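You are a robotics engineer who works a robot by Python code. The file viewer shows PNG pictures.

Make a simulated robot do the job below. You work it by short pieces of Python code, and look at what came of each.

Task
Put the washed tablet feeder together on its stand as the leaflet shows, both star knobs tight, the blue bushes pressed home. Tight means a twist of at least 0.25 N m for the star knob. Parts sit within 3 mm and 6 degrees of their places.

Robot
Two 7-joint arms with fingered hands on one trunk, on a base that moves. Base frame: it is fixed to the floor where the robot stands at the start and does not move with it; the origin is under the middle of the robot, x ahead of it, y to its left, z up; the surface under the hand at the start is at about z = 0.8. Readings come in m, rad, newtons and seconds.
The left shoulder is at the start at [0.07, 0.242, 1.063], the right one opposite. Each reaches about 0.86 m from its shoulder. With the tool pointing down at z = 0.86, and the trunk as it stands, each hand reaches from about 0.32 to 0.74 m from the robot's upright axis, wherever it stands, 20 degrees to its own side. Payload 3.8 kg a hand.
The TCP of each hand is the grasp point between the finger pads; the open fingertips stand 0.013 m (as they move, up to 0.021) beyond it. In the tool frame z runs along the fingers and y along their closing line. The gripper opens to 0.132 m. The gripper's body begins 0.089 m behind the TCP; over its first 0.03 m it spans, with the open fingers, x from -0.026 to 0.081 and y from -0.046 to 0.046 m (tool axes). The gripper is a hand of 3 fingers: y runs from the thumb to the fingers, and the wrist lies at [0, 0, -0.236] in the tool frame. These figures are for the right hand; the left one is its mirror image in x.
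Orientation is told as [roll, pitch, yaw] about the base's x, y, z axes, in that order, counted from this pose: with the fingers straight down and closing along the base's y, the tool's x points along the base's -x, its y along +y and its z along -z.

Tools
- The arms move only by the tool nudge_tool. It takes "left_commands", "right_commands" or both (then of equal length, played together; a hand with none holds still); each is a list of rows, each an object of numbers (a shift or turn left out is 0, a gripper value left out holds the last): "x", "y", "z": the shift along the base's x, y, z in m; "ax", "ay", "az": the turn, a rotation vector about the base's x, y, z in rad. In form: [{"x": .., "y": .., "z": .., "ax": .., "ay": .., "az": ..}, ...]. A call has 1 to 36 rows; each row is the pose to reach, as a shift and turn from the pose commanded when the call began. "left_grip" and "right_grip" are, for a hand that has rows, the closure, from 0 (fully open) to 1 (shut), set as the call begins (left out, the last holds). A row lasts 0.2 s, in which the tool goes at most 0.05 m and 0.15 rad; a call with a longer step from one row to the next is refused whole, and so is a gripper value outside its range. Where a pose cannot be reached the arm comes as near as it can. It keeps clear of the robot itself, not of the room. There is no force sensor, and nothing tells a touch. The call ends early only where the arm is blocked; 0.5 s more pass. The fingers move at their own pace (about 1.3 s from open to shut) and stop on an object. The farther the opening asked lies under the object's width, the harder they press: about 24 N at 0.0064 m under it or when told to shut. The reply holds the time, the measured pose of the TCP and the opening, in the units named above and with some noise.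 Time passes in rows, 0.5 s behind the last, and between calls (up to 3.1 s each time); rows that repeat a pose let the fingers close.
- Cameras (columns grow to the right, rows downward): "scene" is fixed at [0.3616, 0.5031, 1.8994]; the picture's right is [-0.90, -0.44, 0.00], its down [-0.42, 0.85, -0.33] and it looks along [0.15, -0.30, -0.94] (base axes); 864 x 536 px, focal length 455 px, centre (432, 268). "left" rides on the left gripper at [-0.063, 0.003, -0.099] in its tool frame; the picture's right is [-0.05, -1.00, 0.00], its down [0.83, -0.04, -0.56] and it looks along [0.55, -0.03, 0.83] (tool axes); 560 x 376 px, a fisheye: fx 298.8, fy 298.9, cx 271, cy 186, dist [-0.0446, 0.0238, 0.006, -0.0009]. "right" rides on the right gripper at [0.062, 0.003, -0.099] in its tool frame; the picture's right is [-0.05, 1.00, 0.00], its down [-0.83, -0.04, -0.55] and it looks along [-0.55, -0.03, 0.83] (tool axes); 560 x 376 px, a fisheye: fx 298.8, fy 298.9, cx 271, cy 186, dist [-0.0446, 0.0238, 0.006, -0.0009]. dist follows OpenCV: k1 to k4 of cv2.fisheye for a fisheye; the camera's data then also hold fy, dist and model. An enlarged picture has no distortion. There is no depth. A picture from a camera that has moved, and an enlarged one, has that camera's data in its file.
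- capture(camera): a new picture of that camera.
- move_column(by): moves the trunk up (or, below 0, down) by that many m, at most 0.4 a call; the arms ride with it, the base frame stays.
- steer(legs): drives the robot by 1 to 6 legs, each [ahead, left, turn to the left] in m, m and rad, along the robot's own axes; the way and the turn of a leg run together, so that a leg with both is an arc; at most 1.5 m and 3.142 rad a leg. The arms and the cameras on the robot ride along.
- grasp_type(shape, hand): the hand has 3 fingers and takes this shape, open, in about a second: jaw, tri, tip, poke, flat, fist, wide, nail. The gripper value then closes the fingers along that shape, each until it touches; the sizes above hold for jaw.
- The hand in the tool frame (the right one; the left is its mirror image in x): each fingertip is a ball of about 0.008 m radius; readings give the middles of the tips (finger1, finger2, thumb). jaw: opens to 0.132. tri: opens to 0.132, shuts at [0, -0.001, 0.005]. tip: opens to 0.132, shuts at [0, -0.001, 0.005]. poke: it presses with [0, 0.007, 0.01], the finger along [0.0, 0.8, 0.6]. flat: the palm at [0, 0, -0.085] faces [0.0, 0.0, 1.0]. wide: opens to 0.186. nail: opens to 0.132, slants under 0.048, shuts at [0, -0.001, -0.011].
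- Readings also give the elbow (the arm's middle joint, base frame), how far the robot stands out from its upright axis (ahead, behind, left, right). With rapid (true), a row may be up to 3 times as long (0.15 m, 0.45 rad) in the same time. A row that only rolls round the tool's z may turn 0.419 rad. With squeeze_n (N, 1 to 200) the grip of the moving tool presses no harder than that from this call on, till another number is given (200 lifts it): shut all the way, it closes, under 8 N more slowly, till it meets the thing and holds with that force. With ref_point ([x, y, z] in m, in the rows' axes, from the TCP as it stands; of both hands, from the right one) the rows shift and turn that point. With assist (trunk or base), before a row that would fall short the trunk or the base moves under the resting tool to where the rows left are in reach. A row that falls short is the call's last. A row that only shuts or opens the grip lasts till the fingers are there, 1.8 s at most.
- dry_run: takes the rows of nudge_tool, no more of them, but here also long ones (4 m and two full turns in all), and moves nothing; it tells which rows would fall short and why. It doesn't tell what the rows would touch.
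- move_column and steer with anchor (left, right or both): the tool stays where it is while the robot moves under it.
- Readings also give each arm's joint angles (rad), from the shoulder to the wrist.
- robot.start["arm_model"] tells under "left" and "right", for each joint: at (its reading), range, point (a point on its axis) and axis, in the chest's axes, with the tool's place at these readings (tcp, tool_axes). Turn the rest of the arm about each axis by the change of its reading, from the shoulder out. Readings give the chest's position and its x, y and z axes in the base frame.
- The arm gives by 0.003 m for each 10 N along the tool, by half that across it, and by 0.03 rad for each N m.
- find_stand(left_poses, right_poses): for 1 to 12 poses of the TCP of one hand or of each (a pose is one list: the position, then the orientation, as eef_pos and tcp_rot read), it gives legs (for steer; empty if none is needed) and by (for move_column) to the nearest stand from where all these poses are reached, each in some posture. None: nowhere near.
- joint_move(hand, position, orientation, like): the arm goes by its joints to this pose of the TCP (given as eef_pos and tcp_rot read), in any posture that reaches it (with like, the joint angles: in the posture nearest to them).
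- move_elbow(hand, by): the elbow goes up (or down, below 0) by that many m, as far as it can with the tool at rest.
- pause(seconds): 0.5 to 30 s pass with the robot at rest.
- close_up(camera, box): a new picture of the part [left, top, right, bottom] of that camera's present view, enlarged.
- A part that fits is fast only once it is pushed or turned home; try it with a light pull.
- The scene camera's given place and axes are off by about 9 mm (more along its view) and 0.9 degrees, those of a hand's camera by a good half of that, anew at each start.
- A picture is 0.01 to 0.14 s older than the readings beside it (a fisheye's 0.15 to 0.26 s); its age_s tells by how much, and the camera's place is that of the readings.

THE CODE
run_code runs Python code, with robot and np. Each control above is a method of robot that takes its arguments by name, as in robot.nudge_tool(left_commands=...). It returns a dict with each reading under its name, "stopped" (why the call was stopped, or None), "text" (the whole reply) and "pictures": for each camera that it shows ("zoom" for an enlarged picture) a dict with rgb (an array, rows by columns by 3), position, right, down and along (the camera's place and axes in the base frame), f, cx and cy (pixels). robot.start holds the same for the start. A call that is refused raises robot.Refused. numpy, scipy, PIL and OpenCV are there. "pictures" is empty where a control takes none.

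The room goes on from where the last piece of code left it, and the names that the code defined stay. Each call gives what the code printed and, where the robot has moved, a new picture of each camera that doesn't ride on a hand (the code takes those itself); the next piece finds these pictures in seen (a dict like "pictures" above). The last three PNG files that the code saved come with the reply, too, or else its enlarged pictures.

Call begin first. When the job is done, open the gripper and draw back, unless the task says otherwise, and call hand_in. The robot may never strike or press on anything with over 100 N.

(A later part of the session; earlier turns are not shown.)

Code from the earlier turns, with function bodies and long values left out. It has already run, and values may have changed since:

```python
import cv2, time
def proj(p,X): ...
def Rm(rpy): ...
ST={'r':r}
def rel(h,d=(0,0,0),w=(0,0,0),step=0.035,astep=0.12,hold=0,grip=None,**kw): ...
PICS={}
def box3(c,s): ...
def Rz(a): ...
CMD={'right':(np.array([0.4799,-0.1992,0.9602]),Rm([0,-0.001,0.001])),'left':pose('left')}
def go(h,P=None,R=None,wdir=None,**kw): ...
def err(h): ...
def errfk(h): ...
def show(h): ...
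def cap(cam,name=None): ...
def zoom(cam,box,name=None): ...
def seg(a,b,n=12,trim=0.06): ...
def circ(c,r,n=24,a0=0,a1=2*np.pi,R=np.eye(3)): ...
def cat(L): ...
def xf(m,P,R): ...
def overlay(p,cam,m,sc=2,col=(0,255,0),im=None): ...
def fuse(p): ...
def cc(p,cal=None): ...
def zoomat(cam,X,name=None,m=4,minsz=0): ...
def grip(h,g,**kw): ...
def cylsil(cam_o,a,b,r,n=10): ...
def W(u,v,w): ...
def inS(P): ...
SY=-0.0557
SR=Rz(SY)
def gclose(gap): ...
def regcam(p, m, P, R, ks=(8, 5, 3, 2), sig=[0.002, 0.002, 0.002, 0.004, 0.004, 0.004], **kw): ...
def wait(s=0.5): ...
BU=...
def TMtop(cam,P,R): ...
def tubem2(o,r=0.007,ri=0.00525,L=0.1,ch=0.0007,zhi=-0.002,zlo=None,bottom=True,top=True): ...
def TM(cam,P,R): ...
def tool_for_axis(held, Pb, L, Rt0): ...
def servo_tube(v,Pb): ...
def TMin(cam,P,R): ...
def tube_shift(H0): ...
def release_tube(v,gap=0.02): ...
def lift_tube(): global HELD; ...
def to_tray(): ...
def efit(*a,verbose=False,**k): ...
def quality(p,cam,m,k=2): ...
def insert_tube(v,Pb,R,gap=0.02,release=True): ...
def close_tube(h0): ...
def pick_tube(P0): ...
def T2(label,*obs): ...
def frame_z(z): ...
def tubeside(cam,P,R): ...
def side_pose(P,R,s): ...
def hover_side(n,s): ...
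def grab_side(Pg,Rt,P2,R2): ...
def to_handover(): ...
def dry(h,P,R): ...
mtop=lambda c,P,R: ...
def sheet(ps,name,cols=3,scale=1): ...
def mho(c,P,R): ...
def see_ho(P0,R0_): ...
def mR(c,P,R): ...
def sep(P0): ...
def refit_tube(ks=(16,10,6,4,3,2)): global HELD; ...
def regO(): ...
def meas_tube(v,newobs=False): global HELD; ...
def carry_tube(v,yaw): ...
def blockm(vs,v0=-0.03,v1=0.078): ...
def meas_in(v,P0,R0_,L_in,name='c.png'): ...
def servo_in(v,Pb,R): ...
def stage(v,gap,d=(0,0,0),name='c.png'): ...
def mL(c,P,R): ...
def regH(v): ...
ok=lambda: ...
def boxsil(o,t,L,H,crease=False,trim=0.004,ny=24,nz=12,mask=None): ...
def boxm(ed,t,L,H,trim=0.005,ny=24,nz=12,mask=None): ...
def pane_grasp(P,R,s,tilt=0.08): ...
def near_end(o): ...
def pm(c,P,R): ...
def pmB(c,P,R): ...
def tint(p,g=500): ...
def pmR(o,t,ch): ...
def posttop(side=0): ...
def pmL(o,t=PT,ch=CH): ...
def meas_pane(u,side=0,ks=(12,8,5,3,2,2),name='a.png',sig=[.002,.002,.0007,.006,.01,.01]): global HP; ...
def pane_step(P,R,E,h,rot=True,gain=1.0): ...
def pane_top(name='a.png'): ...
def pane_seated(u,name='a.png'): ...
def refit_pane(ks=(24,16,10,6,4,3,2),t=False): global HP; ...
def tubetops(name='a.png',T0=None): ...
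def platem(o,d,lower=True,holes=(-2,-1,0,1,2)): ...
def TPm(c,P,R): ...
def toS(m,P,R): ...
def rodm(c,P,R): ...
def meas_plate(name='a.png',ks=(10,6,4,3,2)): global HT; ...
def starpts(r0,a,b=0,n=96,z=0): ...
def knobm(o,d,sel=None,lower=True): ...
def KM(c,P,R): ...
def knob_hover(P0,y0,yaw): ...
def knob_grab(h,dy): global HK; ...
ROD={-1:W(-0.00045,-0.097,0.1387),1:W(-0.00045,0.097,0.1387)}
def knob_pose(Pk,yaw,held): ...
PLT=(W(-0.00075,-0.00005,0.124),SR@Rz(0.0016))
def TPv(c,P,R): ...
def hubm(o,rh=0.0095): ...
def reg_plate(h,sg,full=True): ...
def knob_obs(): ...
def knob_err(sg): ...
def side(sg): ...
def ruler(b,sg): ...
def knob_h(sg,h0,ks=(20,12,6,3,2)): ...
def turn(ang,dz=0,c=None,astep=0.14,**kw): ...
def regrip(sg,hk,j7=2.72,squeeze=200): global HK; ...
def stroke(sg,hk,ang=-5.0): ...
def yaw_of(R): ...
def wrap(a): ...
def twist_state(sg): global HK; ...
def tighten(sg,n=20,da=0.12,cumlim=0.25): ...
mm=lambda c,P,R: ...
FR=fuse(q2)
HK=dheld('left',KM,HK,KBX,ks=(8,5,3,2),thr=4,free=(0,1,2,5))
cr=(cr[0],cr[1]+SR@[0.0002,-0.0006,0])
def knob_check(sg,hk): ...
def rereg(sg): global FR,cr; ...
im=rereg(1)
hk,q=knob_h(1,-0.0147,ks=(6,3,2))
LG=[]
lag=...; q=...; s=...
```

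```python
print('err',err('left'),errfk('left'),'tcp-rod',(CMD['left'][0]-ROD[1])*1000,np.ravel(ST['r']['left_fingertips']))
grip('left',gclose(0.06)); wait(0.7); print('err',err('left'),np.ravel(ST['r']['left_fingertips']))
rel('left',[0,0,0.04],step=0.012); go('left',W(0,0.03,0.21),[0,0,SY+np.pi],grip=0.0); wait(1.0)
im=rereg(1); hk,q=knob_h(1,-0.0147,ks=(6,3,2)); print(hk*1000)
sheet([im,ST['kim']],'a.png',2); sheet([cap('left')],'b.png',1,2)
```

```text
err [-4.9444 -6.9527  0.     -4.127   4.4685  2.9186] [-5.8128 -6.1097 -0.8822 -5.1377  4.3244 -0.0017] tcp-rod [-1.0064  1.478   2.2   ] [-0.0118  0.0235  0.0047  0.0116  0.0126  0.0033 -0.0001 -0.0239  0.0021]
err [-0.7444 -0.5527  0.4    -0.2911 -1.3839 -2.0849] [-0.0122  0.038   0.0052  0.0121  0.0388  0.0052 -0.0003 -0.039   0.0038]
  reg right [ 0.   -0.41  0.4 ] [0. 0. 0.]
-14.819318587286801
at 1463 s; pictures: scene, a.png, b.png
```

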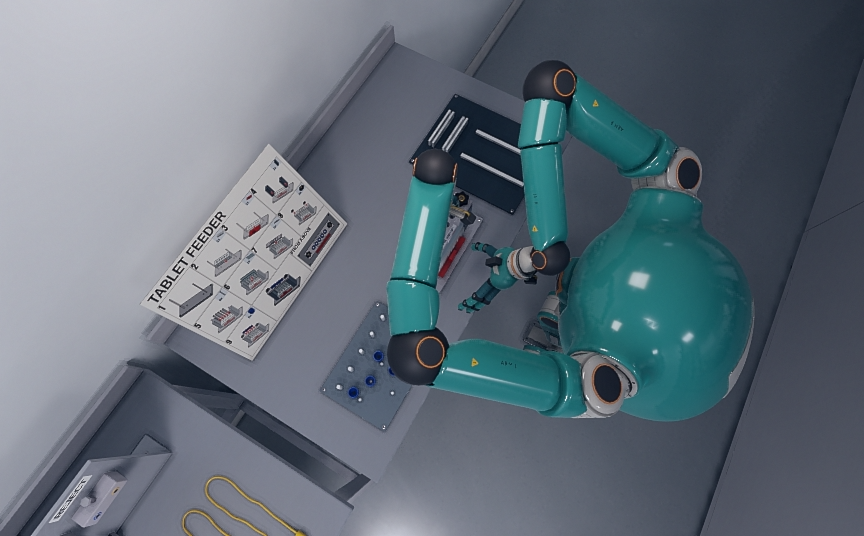

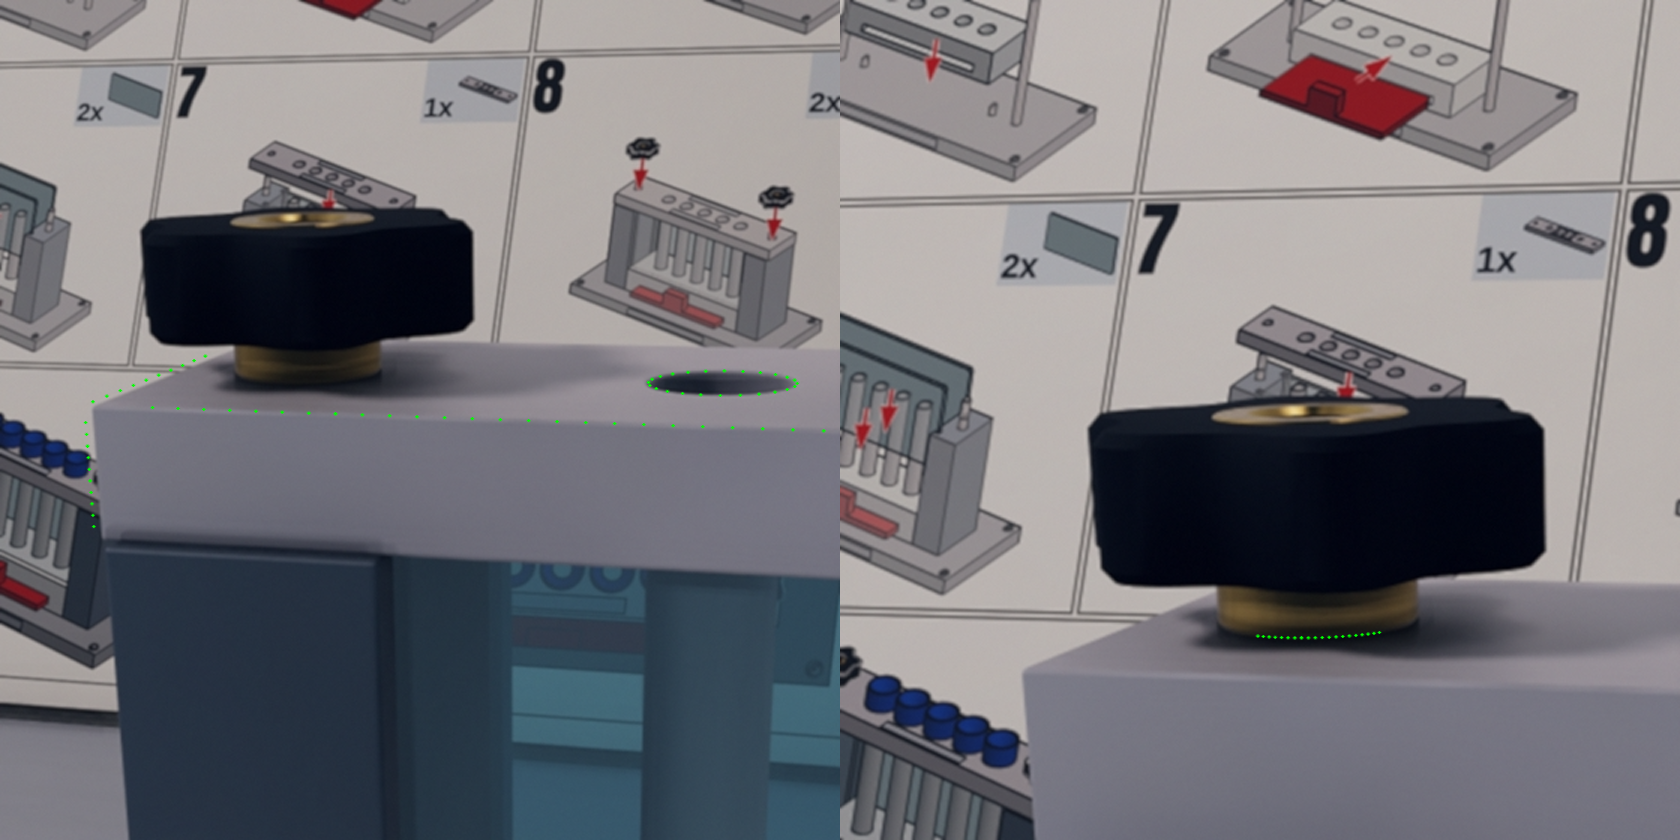

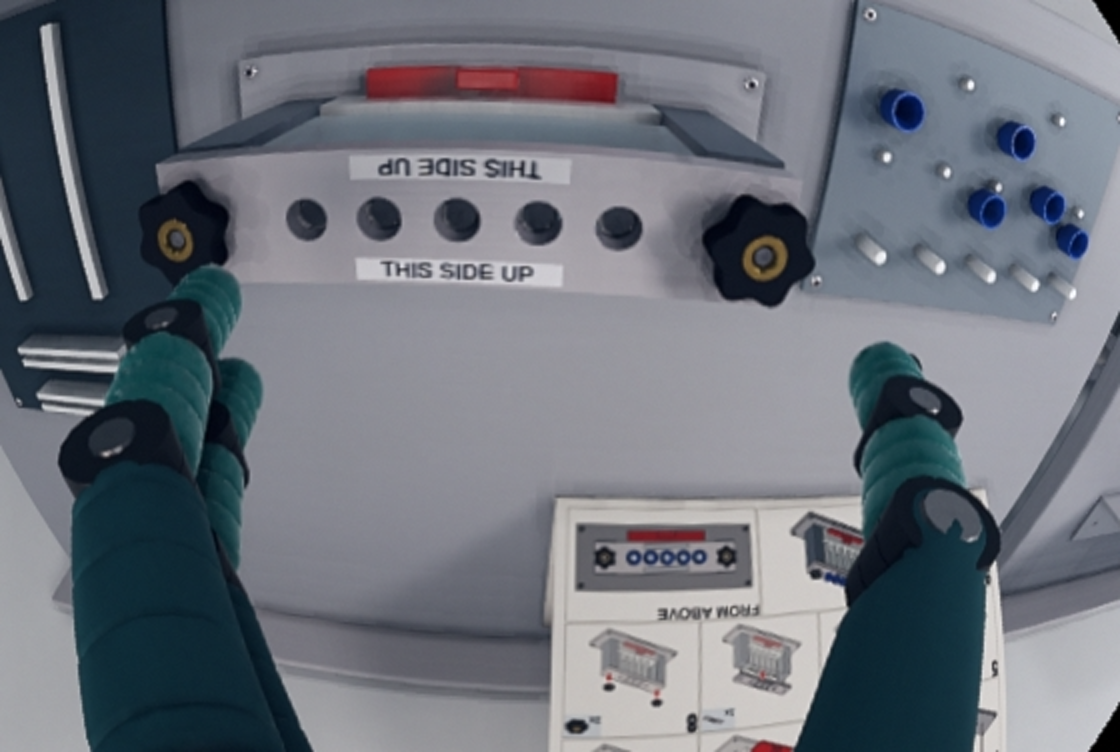

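```python
import inspect
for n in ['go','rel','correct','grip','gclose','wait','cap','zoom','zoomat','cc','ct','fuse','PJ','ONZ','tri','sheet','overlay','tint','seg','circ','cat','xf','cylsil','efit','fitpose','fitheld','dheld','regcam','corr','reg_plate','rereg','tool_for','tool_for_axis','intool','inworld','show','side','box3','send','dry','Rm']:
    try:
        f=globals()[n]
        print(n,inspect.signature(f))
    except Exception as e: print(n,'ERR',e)
show()
```

```text
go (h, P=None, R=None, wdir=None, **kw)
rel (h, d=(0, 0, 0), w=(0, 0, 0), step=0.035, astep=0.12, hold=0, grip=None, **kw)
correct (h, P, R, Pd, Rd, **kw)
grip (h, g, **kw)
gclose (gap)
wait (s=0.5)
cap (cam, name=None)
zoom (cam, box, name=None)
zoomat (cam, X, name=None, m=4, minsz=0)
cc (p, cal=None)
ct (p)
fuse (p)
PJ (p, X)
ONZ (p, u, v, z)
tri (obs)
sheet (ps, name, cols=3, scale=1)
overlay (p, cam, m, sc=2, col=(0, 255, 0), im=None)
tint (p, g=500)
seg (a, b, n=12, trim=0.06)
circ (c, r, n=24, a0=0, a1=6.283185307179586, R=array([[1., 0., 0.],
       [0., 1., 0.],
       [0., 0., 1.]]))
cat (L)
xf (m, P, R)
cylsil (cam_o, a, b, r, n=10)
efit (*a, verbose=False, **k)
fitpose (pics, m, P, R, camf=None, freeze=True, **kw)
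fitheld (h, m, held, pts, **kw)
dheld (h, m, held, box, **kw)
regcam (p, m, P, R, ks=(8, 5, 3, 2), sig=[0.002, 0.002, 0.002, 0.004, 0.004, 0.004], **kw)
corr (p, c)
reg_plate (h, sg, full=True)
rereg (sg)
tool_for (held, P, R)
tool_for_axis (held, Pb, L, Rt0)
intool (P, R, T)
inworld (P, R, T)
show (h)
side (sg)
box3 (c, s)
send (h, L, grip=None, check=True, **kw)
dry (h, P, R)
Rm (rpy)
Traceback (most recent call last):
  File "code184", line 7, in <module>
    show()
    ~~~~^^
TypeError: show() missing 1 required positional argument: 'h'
at 1463 s; pictures: none, as the robot has not moved
```

```python
show('left');show('right')
p=cap('scene'); sheet([p],'a.png',1,2)
```

```text
left cmd [0.5331 0.1613 1.0236] [0.    0.    3.086] err [ 0.5 -0.4  0.5  1.9 -2.1 -1.9] gap 0.1318 q [ 2.41  0.93 -1.47  1.7  -1.12  1.59  2.8 ] t 1463.2
right cmd [0.4234 0.1939 0.9286] [ 0.    -0.6    0.294] err [ 0.7 -1.2  1.1 -3.2 -1.  -0.6] gap 0.1315 q [ 2.56  0.5  -1.61  2.27  1.3  -1.32  0.54] t 1463.2
at 1463 s; pictures: a.png
```

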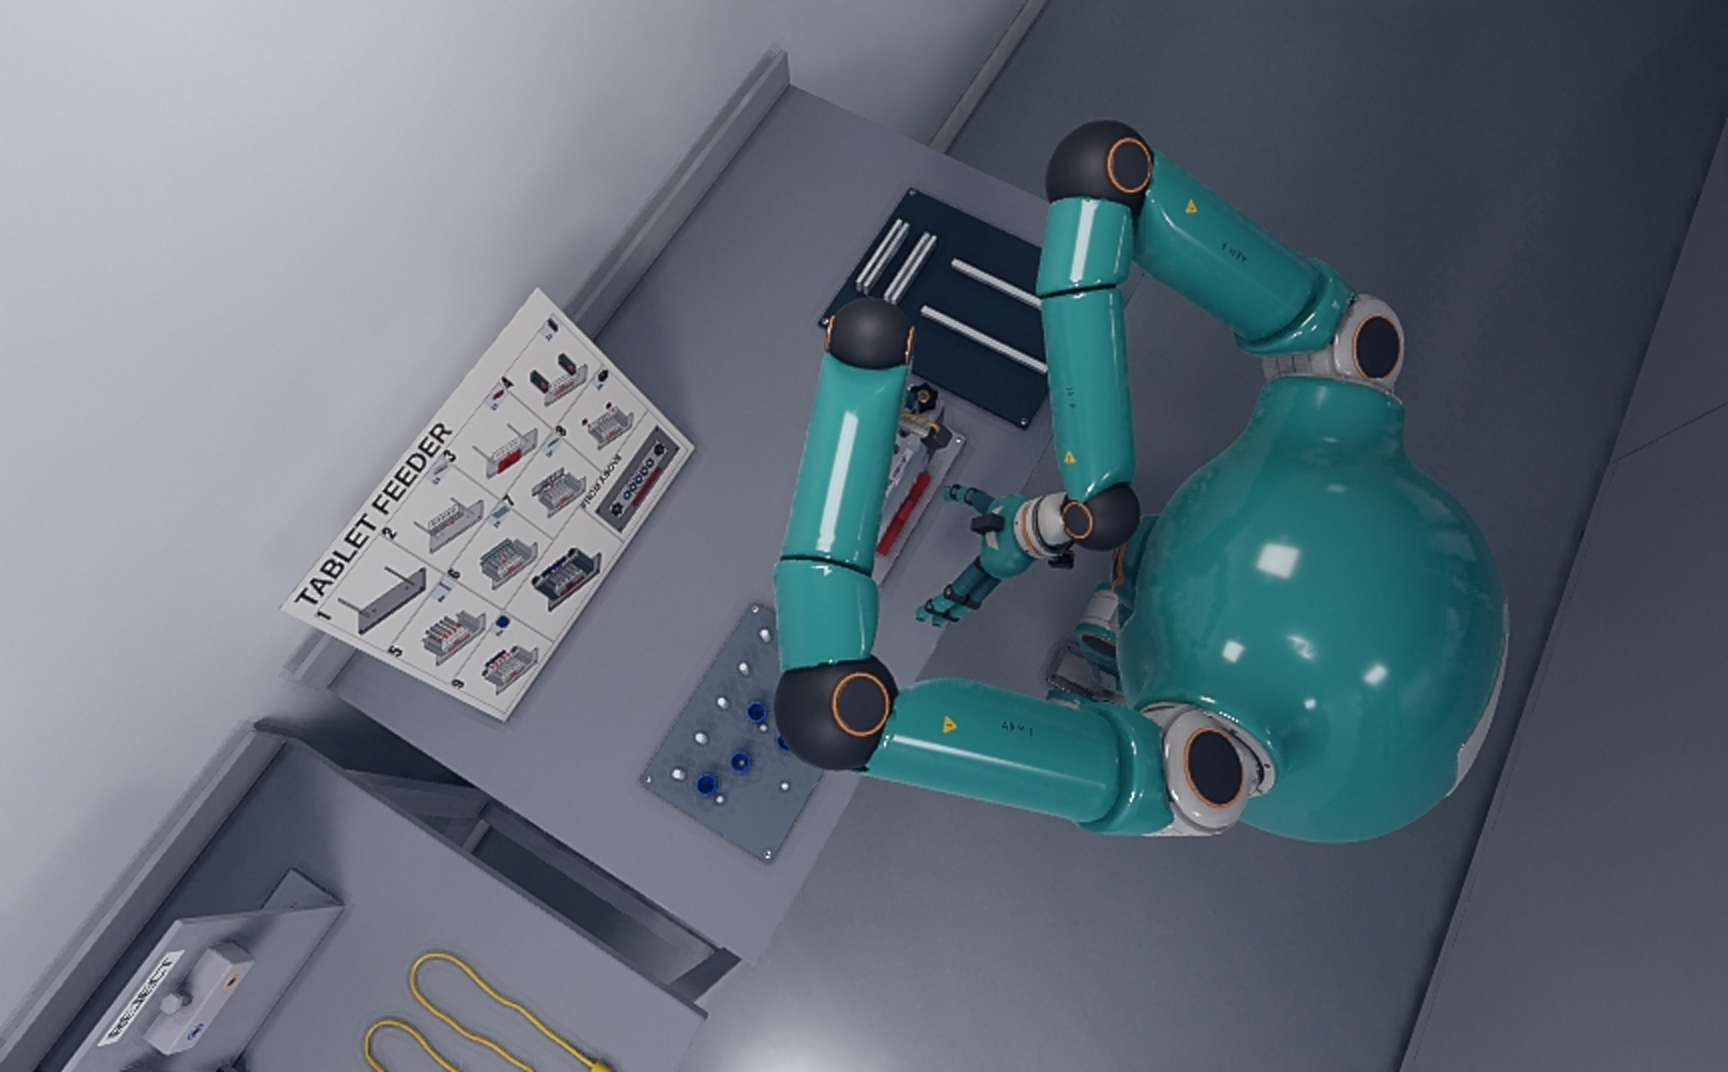

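```python
print([k for k in PICS.keys()])
a=zoom('scene',[220,295,310,365]); 
sheet([a,PICS['bu0'],PICS['bu1'],PICS['bu2']],'a.png',2,1)
```

```text
['r0', 'rb0', 'rb1', 'rb2', 'rb3', 'rb4', 'rb5', 'rb6', 'rb7', 'rb8', 'rb9', 'rb10', 'rb11', 'g0', 'tp0', 'pn0', 'g1', 'tp1', 'pn1', 'g2', 'tp2', 'pn2', 'bf0', 'st0', 'sp0', 'sr0', 'sl0', 'sp1', 'sr1', 'sl1', 'sp2', 'sr2', 'sp3', 'sl3', 'sp4', 'sr4', 'sl4', 'sp5', 'sr5', 'sl5', 'bs0', 'sf0', 'sf1', 'sf2', 'lb0', 'lb1', 'lb2', 'lb3', 'lb4', 'lb5', 'lb6', 'lb7', 'lb8', 'lb9', 'lt0', 'lt0z', 'g3', 'g4', 'pf0', 'pa0', 'pb0', 'pf1', 'pa1', 'pb1', 'pf2', 'pa2', 'pb2', 'tu0', 'bu0', 'tu1', 'bu1', 'tu2', 'bu2', 'ft0', 'ft1', 'tq0', 'tq1', 'tq2', 'k00', 'k10', 'kc0', 'k01', 'k11', 'kc1', 'k02', 'k12', 'kc2']
at 1463 s; pictures: a.png
```

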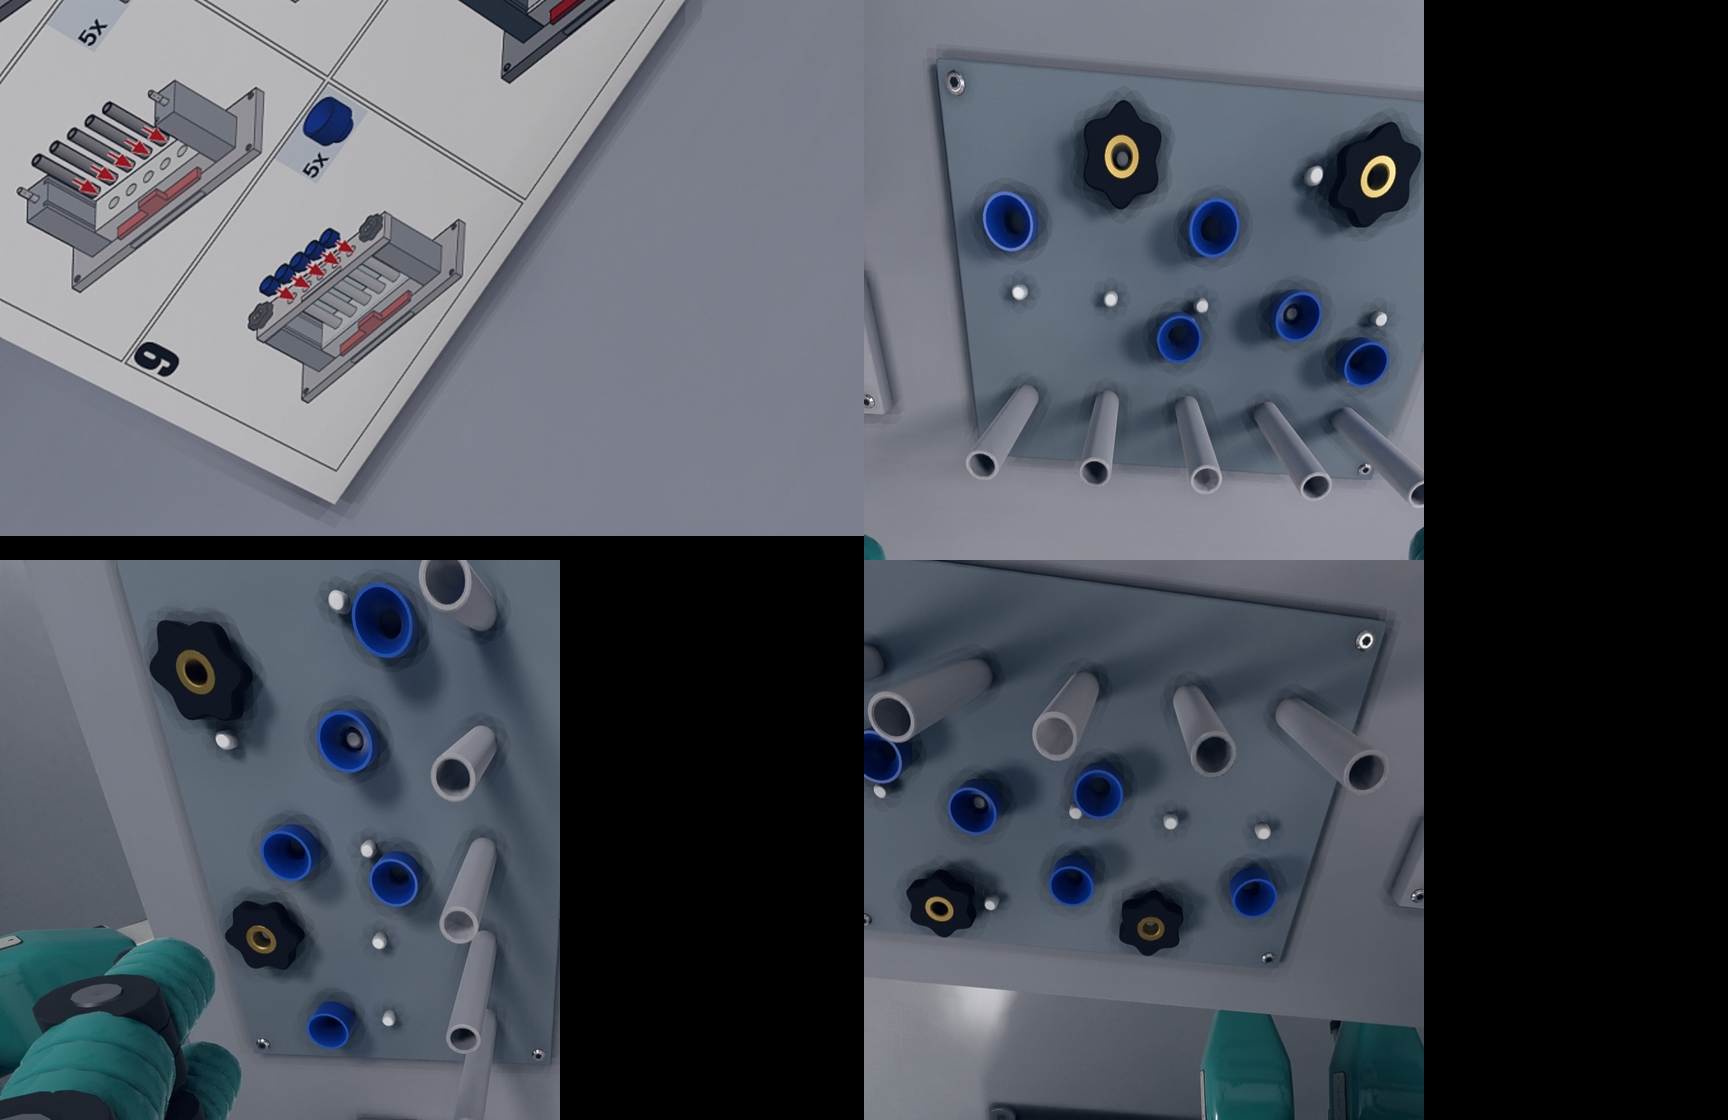

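```python
print(np.round(BU,4))
go('left',[0.52,0.26,1.03],[0,0,2.3])
go('left',[0.505,0.39,0.97],[0,0,1.52])
go('left',[0.505,0.39,0.90],[0,0,1.52]); wait(0.7); show('left')
p=cap('left','bv0')
z=[zoomat('left',box3(np.array(BU[i])-[0,0,0.008],[0.018,0.018,0.014]),'bz%d_0'%i) for i in range(3)]
sheet([p]+z,'a.png',2,1)
```

```text
[[0.4952 0.3579 0.8248]
 [0.4962 0.4532 0.825 ]
 [0.5449 0.44   0.8249]
 [0.5337 0.4995 0.8258]
 [0.5561 0.5402 0.826 ]]
left cmd [0.505 0.39  0.9  ] [0.   0.   1.52] err [-0.5 -0.6  0.5 -3.8  4.2 -2. ] gap 0.1318 q [ 1.94  1.57 -1.38  2.09 -1.36  1.47  0.9 ] t 1468.4
at 1468 s; pictures: scene, a.png
```

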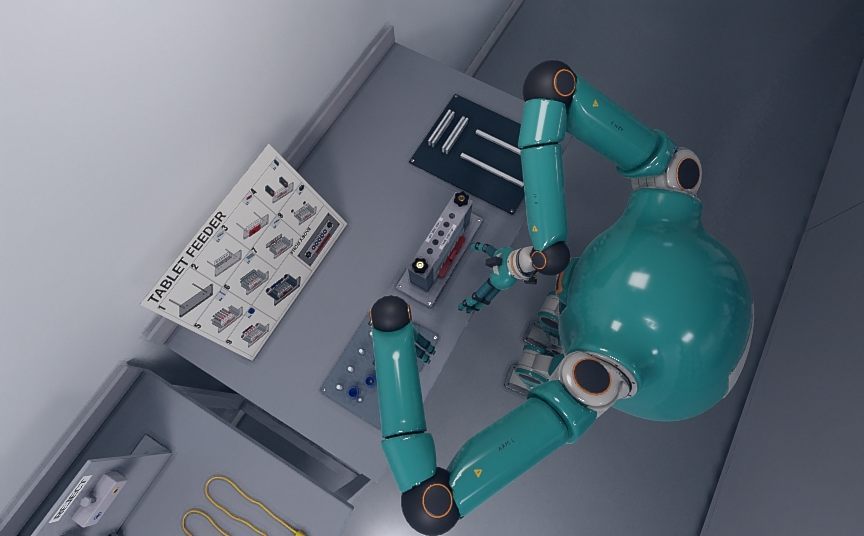

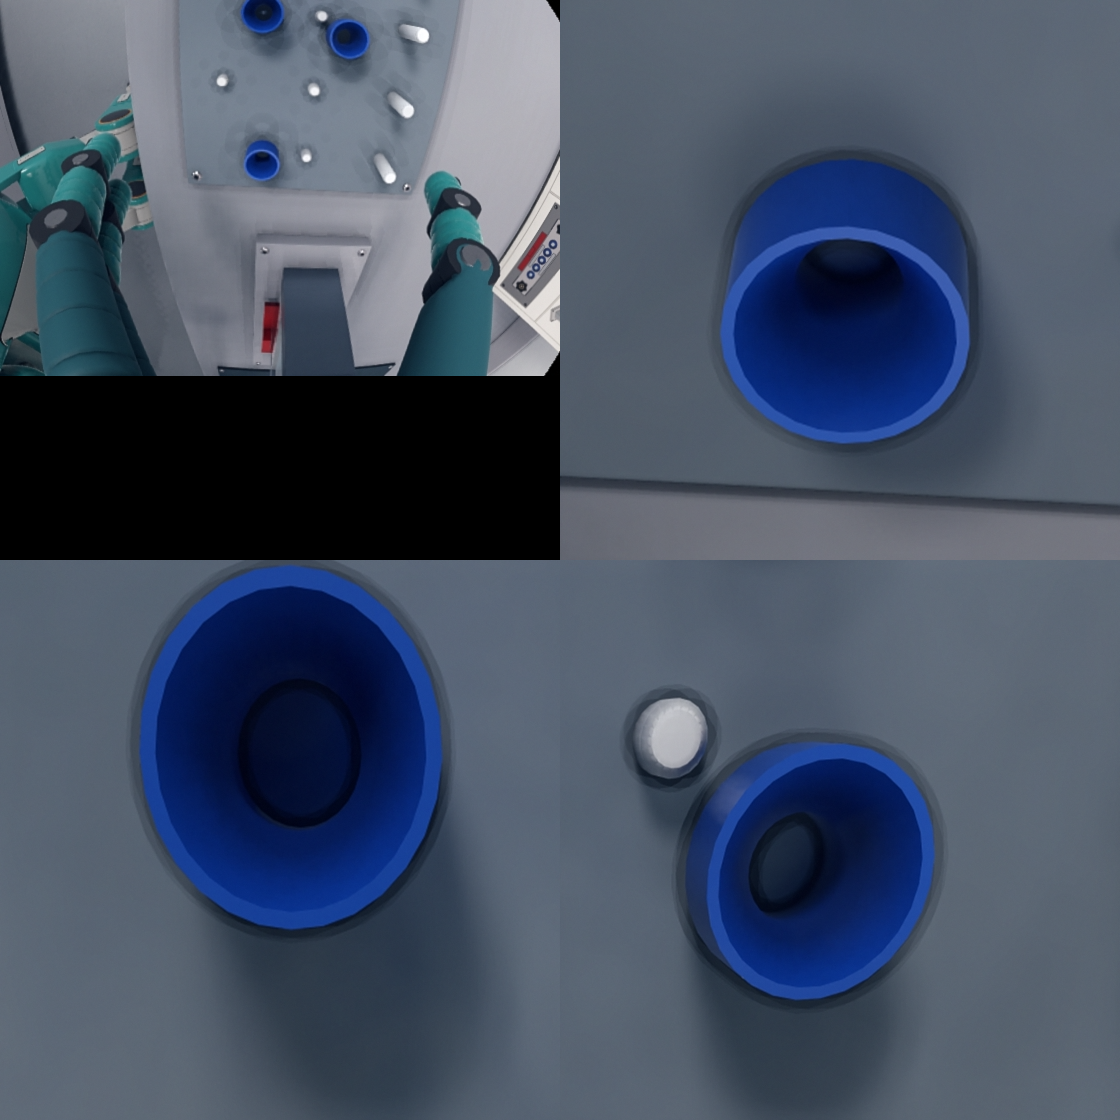

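```python
Rv=Rz(1.52)@Rm([0,0.55,0])
print(Rv.round(2))
print(dry('left',[0.505,0.46,0.875],Rv))
```

```text
[[-0.04 -1.   -0.03]
 [-0.85  0.05 -0.52]
 [ 0.52  0.   -0.85]]
every row is in reach
left fingertips at the last pose, as now bent (base frame): [[0.432, 0.471, 0.865], [0.431, 0.451, 0.878], [0.58, 0.454, 0.872]]
at 1468 s; pictures: scene
```

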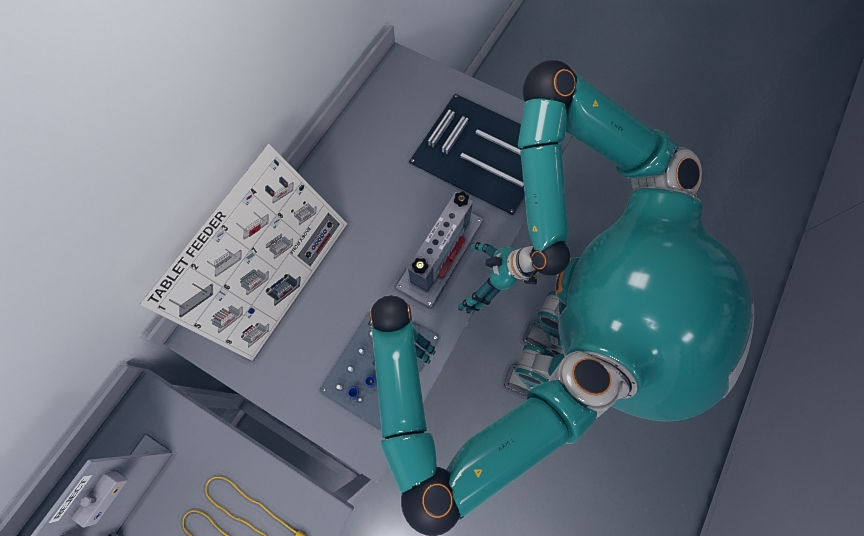

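```python
go('left',[0.505,0.46,0.90],Rv); go('left',[0.505,0.46,0.872],Rv); wait(0.7); show('left')
p=cap('left','bv1')
z=[zoomat('left',box3(np.array(BU[i])-[0,0,0.009],[0.016,0.016,0.014]),'bz%d_1'%i) for i in range(3)]
sheet([p]+z,'a.png',2,1)
```

```text
left cmd [0.505 0.46  0.872] [0.   0.55 1.52] err [-1.3  0.9  0.6  6.9 -2.1 -4. ] gap 0.1318 q [ 1.64  1.83 -1.41  1.79 -0.8   1.17  0.08] t 1471.1
at 1471 s; pictures: scene, a.png
```

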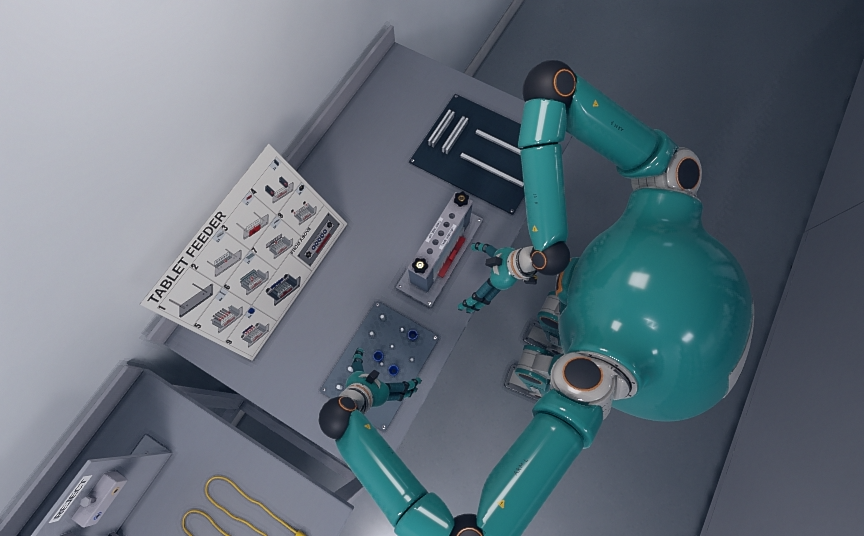

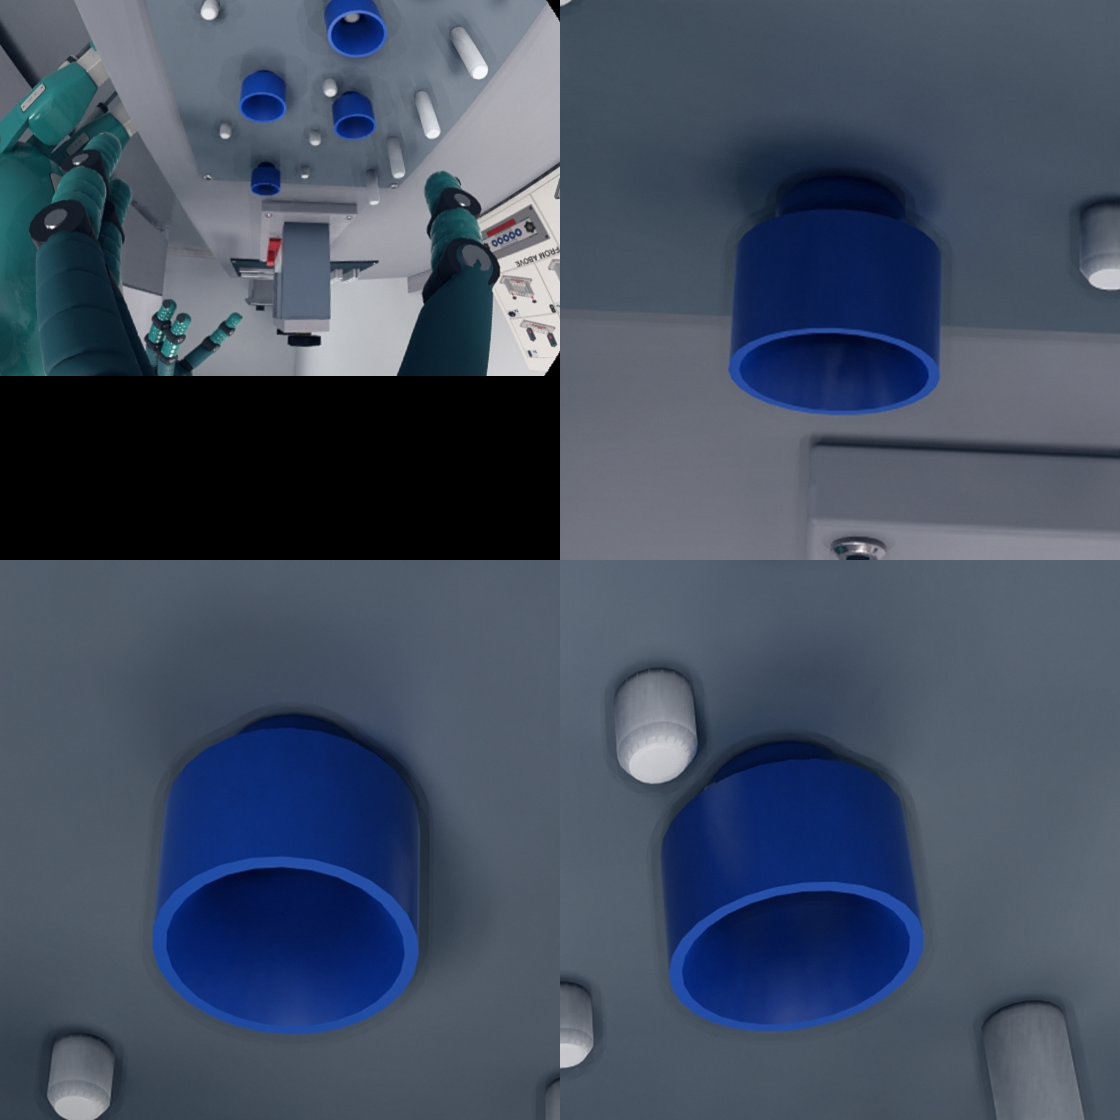

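```python
def bushm_(co,Ro_,Ri,Hc,rs=None,Ht=None,half=1.35):
    a=np.arctan2(co[1],co[0])
    L=[circ([0,0,0],Ro_,48),circ([0,0,0],Ri,36),cylsil(co,[0,0,0],[0,0,-Hc],Ro_,8),circ([0,0,-Hc],Ro_,20,a-half,a+half)]
    if rs is not None: L.append(circ([0,0,-Ht],rs,14,a-1.2,a+1.2))
    return cat(L)
for i in (0,1,2):
    ps=[PICS['bz%d_0'%i],PICS['bz%d_1'%i]]; cams=[cc(p) for p in ps]
    def fun(x,j):
        P=x[:3]+(np.r_[x[8],0,0] if j==1 else 0); co=np.array(cams[j]['position'])-np.array(BU[i])
        if j==0: m=cat([circ([0,0,0],x[3],48),circ([0,0,0],x[4],36)])
        else: m=bushm_(co,x[3],x[4],x[5],x[6],x[7],) if i==0 else bushm_(co,x[3],x[4],x[5])
        return cams[j],xf(m,P,np.eye(3))
    x0=np.r_[BU[i],0.0115,0.0103,0.013,0.007,0.02,0]
    x=efit(ps,fun,x0,ks=(20,12,8,5,3,2),prior=lambda x:(x-x0)/0.05,verbose=True)
    print(i,(x*1000).round(2))
    if i==0: OV=[]
    OV+=[overlay(p,*fun(x,j),sc=1) for j,p in enumerate(ps)]
sheet(OV,'a.png',3,1)
```

```text
efit used [84, 133] of 84 med 0.18
0 [495.31 357.26 826.03  11.48  10.27  14.     7.34  21.58  -0.11]
efit used [84, 120] of 84 med 0.19
1 [496.7  453.18 826.31  11.46  10.25  13.97   7.    20.    -0.11]
efit used [59, 92] of 84 med 0.65
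2 [545.32 439.36 826.    10.9   10.89  14.76   7.    20.    -0.79]
at 1471 s; pictures: a.png
```

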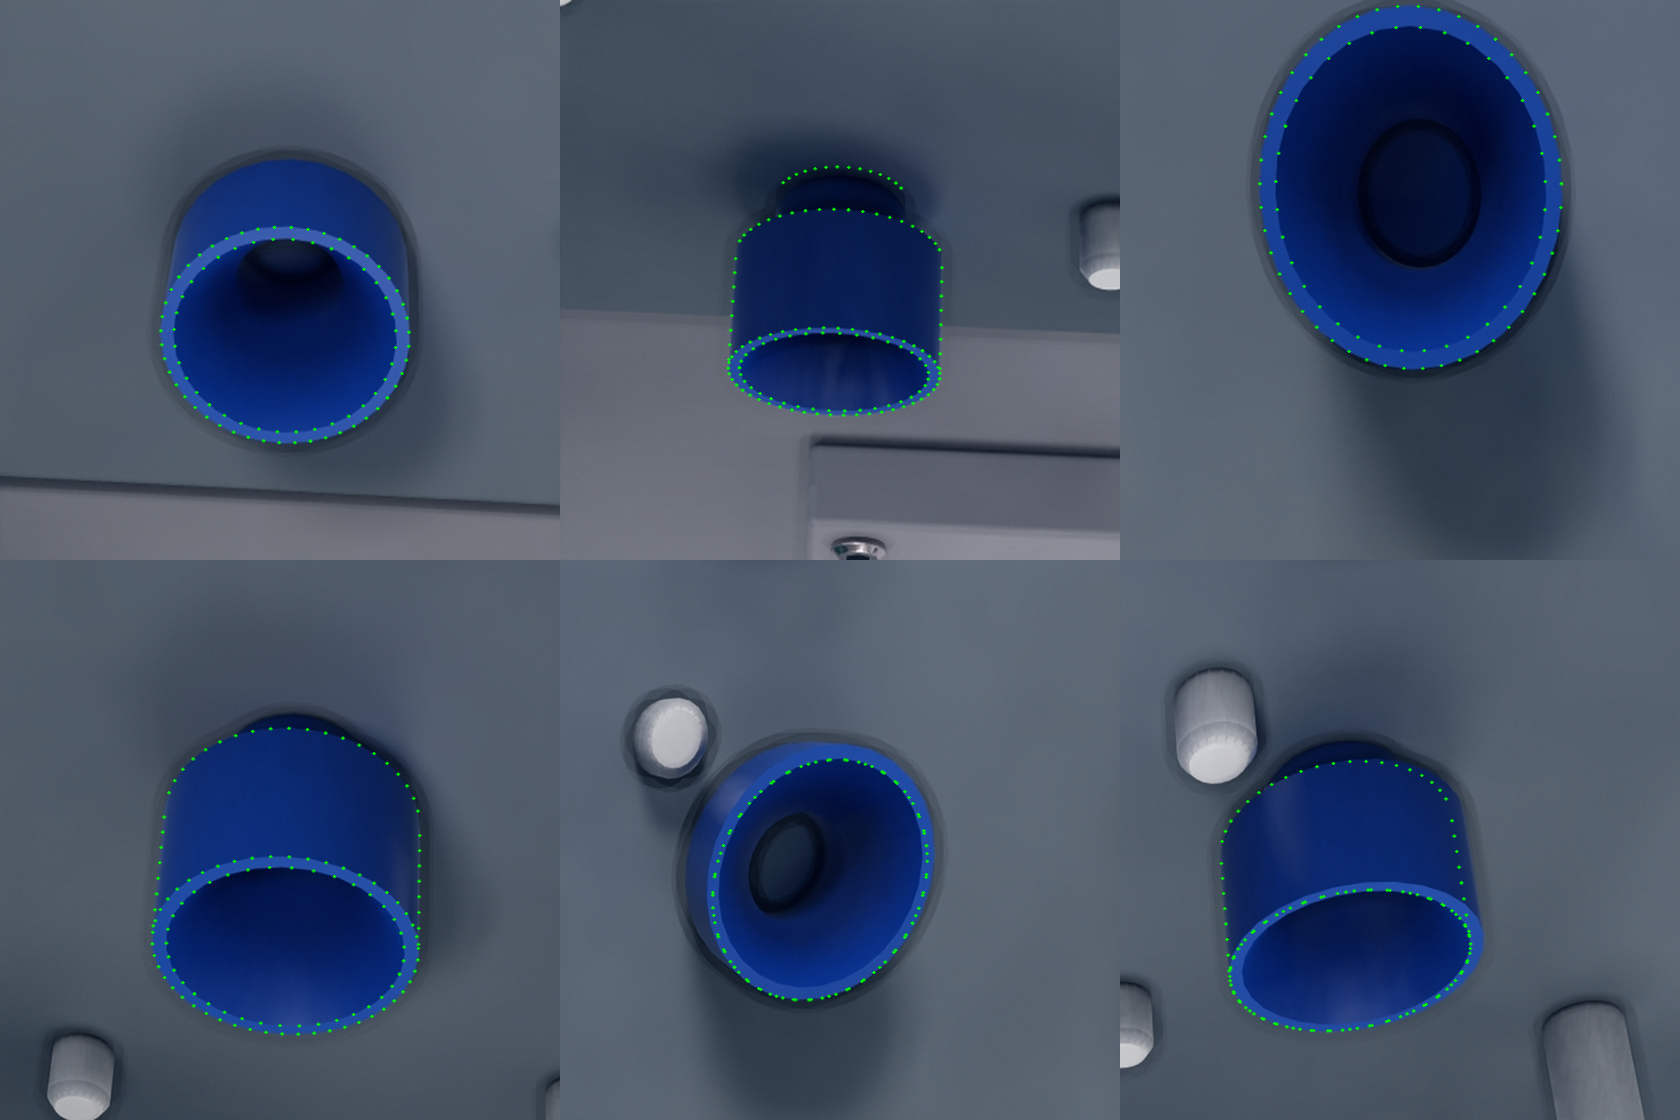

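```python
go('left',[0.515,0.45,0.92],Rv); go('left',[0.52,0.49,0.93],[0,0,1.52]); wait(0.7)
p=cap('left','bv2'); c=cc(p)
def rect(p,cam,x0,x1,y0,y1,z,res=0.00025):
    ys=np.arange(y1,y0,-res); xs=np.arange(x1,x0,-res); X,Y=np.meshgrid(xs,ys,indexing='ij')
    uv=proj(cam,np.c_[X.ravel(),Y.ravel(),np.full(X.size,z)]).astype(np.float32).reshape(*X.shape,2)
    return cv2.remap(p['rgb'],uv[...,0],uv[...,1],cv2.INTER_CUBIC)
im=rect(p,c,0.44,0.62,0.32,0.58,0.814)
sheet([im,cv2.resize(p['rgb'],None,fx=1.3,fy=1.3)],'a.png',2,1)
q=cap('right'); sheet([q['rgb'][::-1,::-1].copy()],'b.png',1,2)
```

```text
at 1474 s; pictures: scene, a.png, b.png
```

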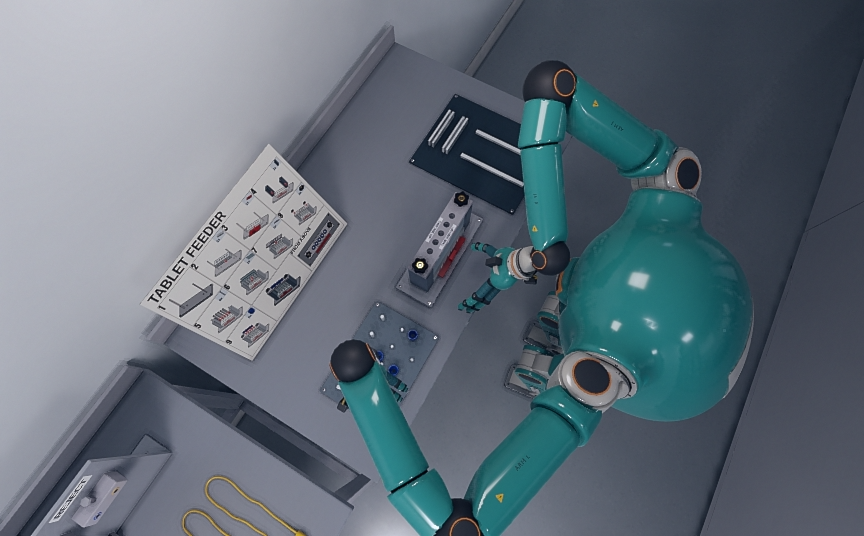

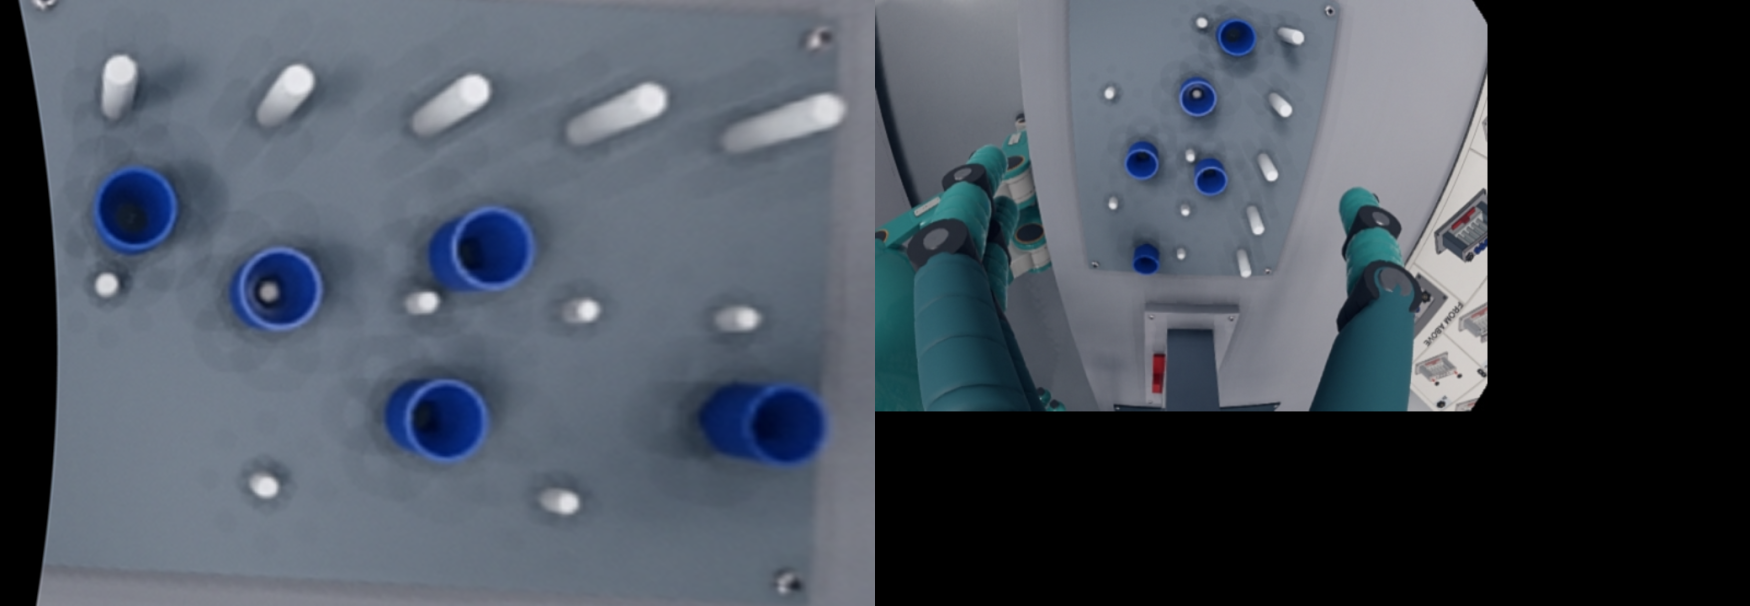

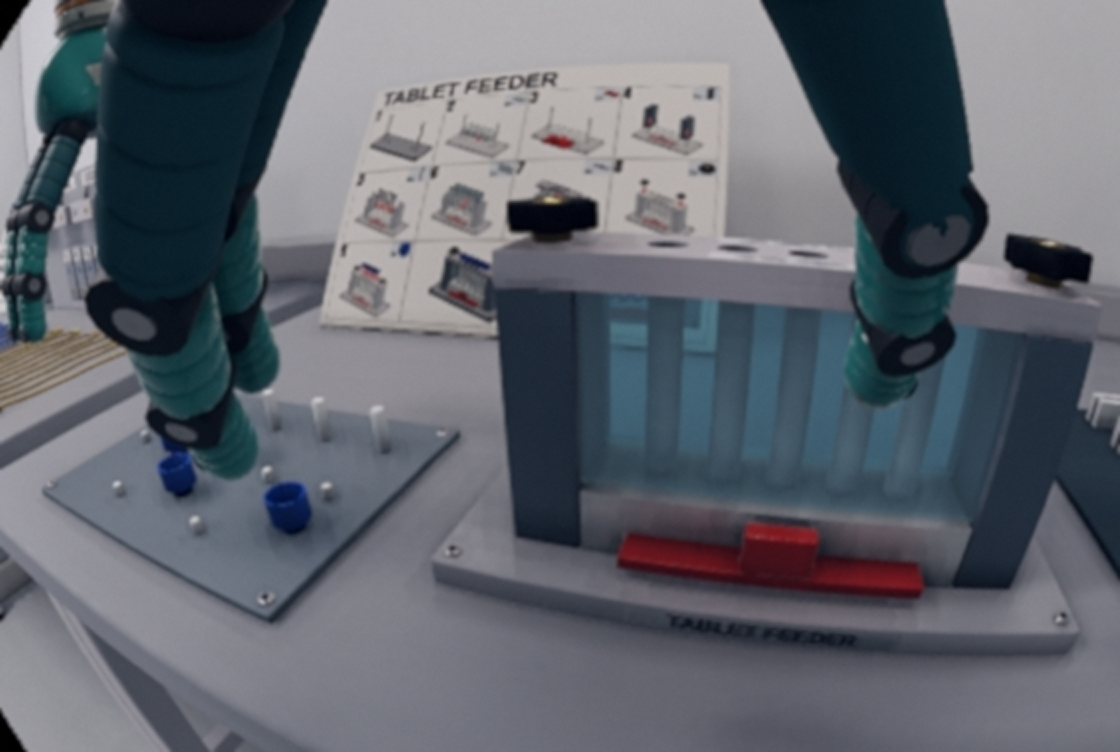

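```python
print(inS(CMD['right'][0]))
Pn=W(-0.111,0.0,0.115); Rn=SR@Rz(0.3)@Rm([0,-0.6,0])
print(dry('right',Pn,Rn))
go('right',Pn,Rn,step=0.02); wait(0.8); show('right')
q=cap('right'); z=zoomat('right',box3(W(0,0,0.128),[0.026,0.075,0.02]))
sheet([cv2.resize(q['rgb'][::-1,::-1].copy(),None,fx=1.5,fy=1.5),cv2.resize(z['rgb'][::-1,::-1].copy(),None,fx=1.5,fy=1.5)],'b.png',2,1)
print(inS(np.array(cc(q)['position'])))
```

```text
[-0.1113  0.0565  0.115 ]
every row is in reach
right fingertips at the last pose, as now bent (base frame): [[0.396, 0.208, 0.918], [0.415, 0.213, 0.931], [0.441, 0.065, 0.926]]
right cmd [0.4206 0.1375 0.9286] [-0.    -0.6    0.244] err [-0.7  1.4  1.2  2.1 -1.5  2.8] gap 0.1315 q [ 2.54  0.64 -1.62  2.44  1.27 -1.36  0.61] t 1476.1
[-0.2168 -0.0327  0.1604]
at 1476 s; pictures: scene, b.png
```

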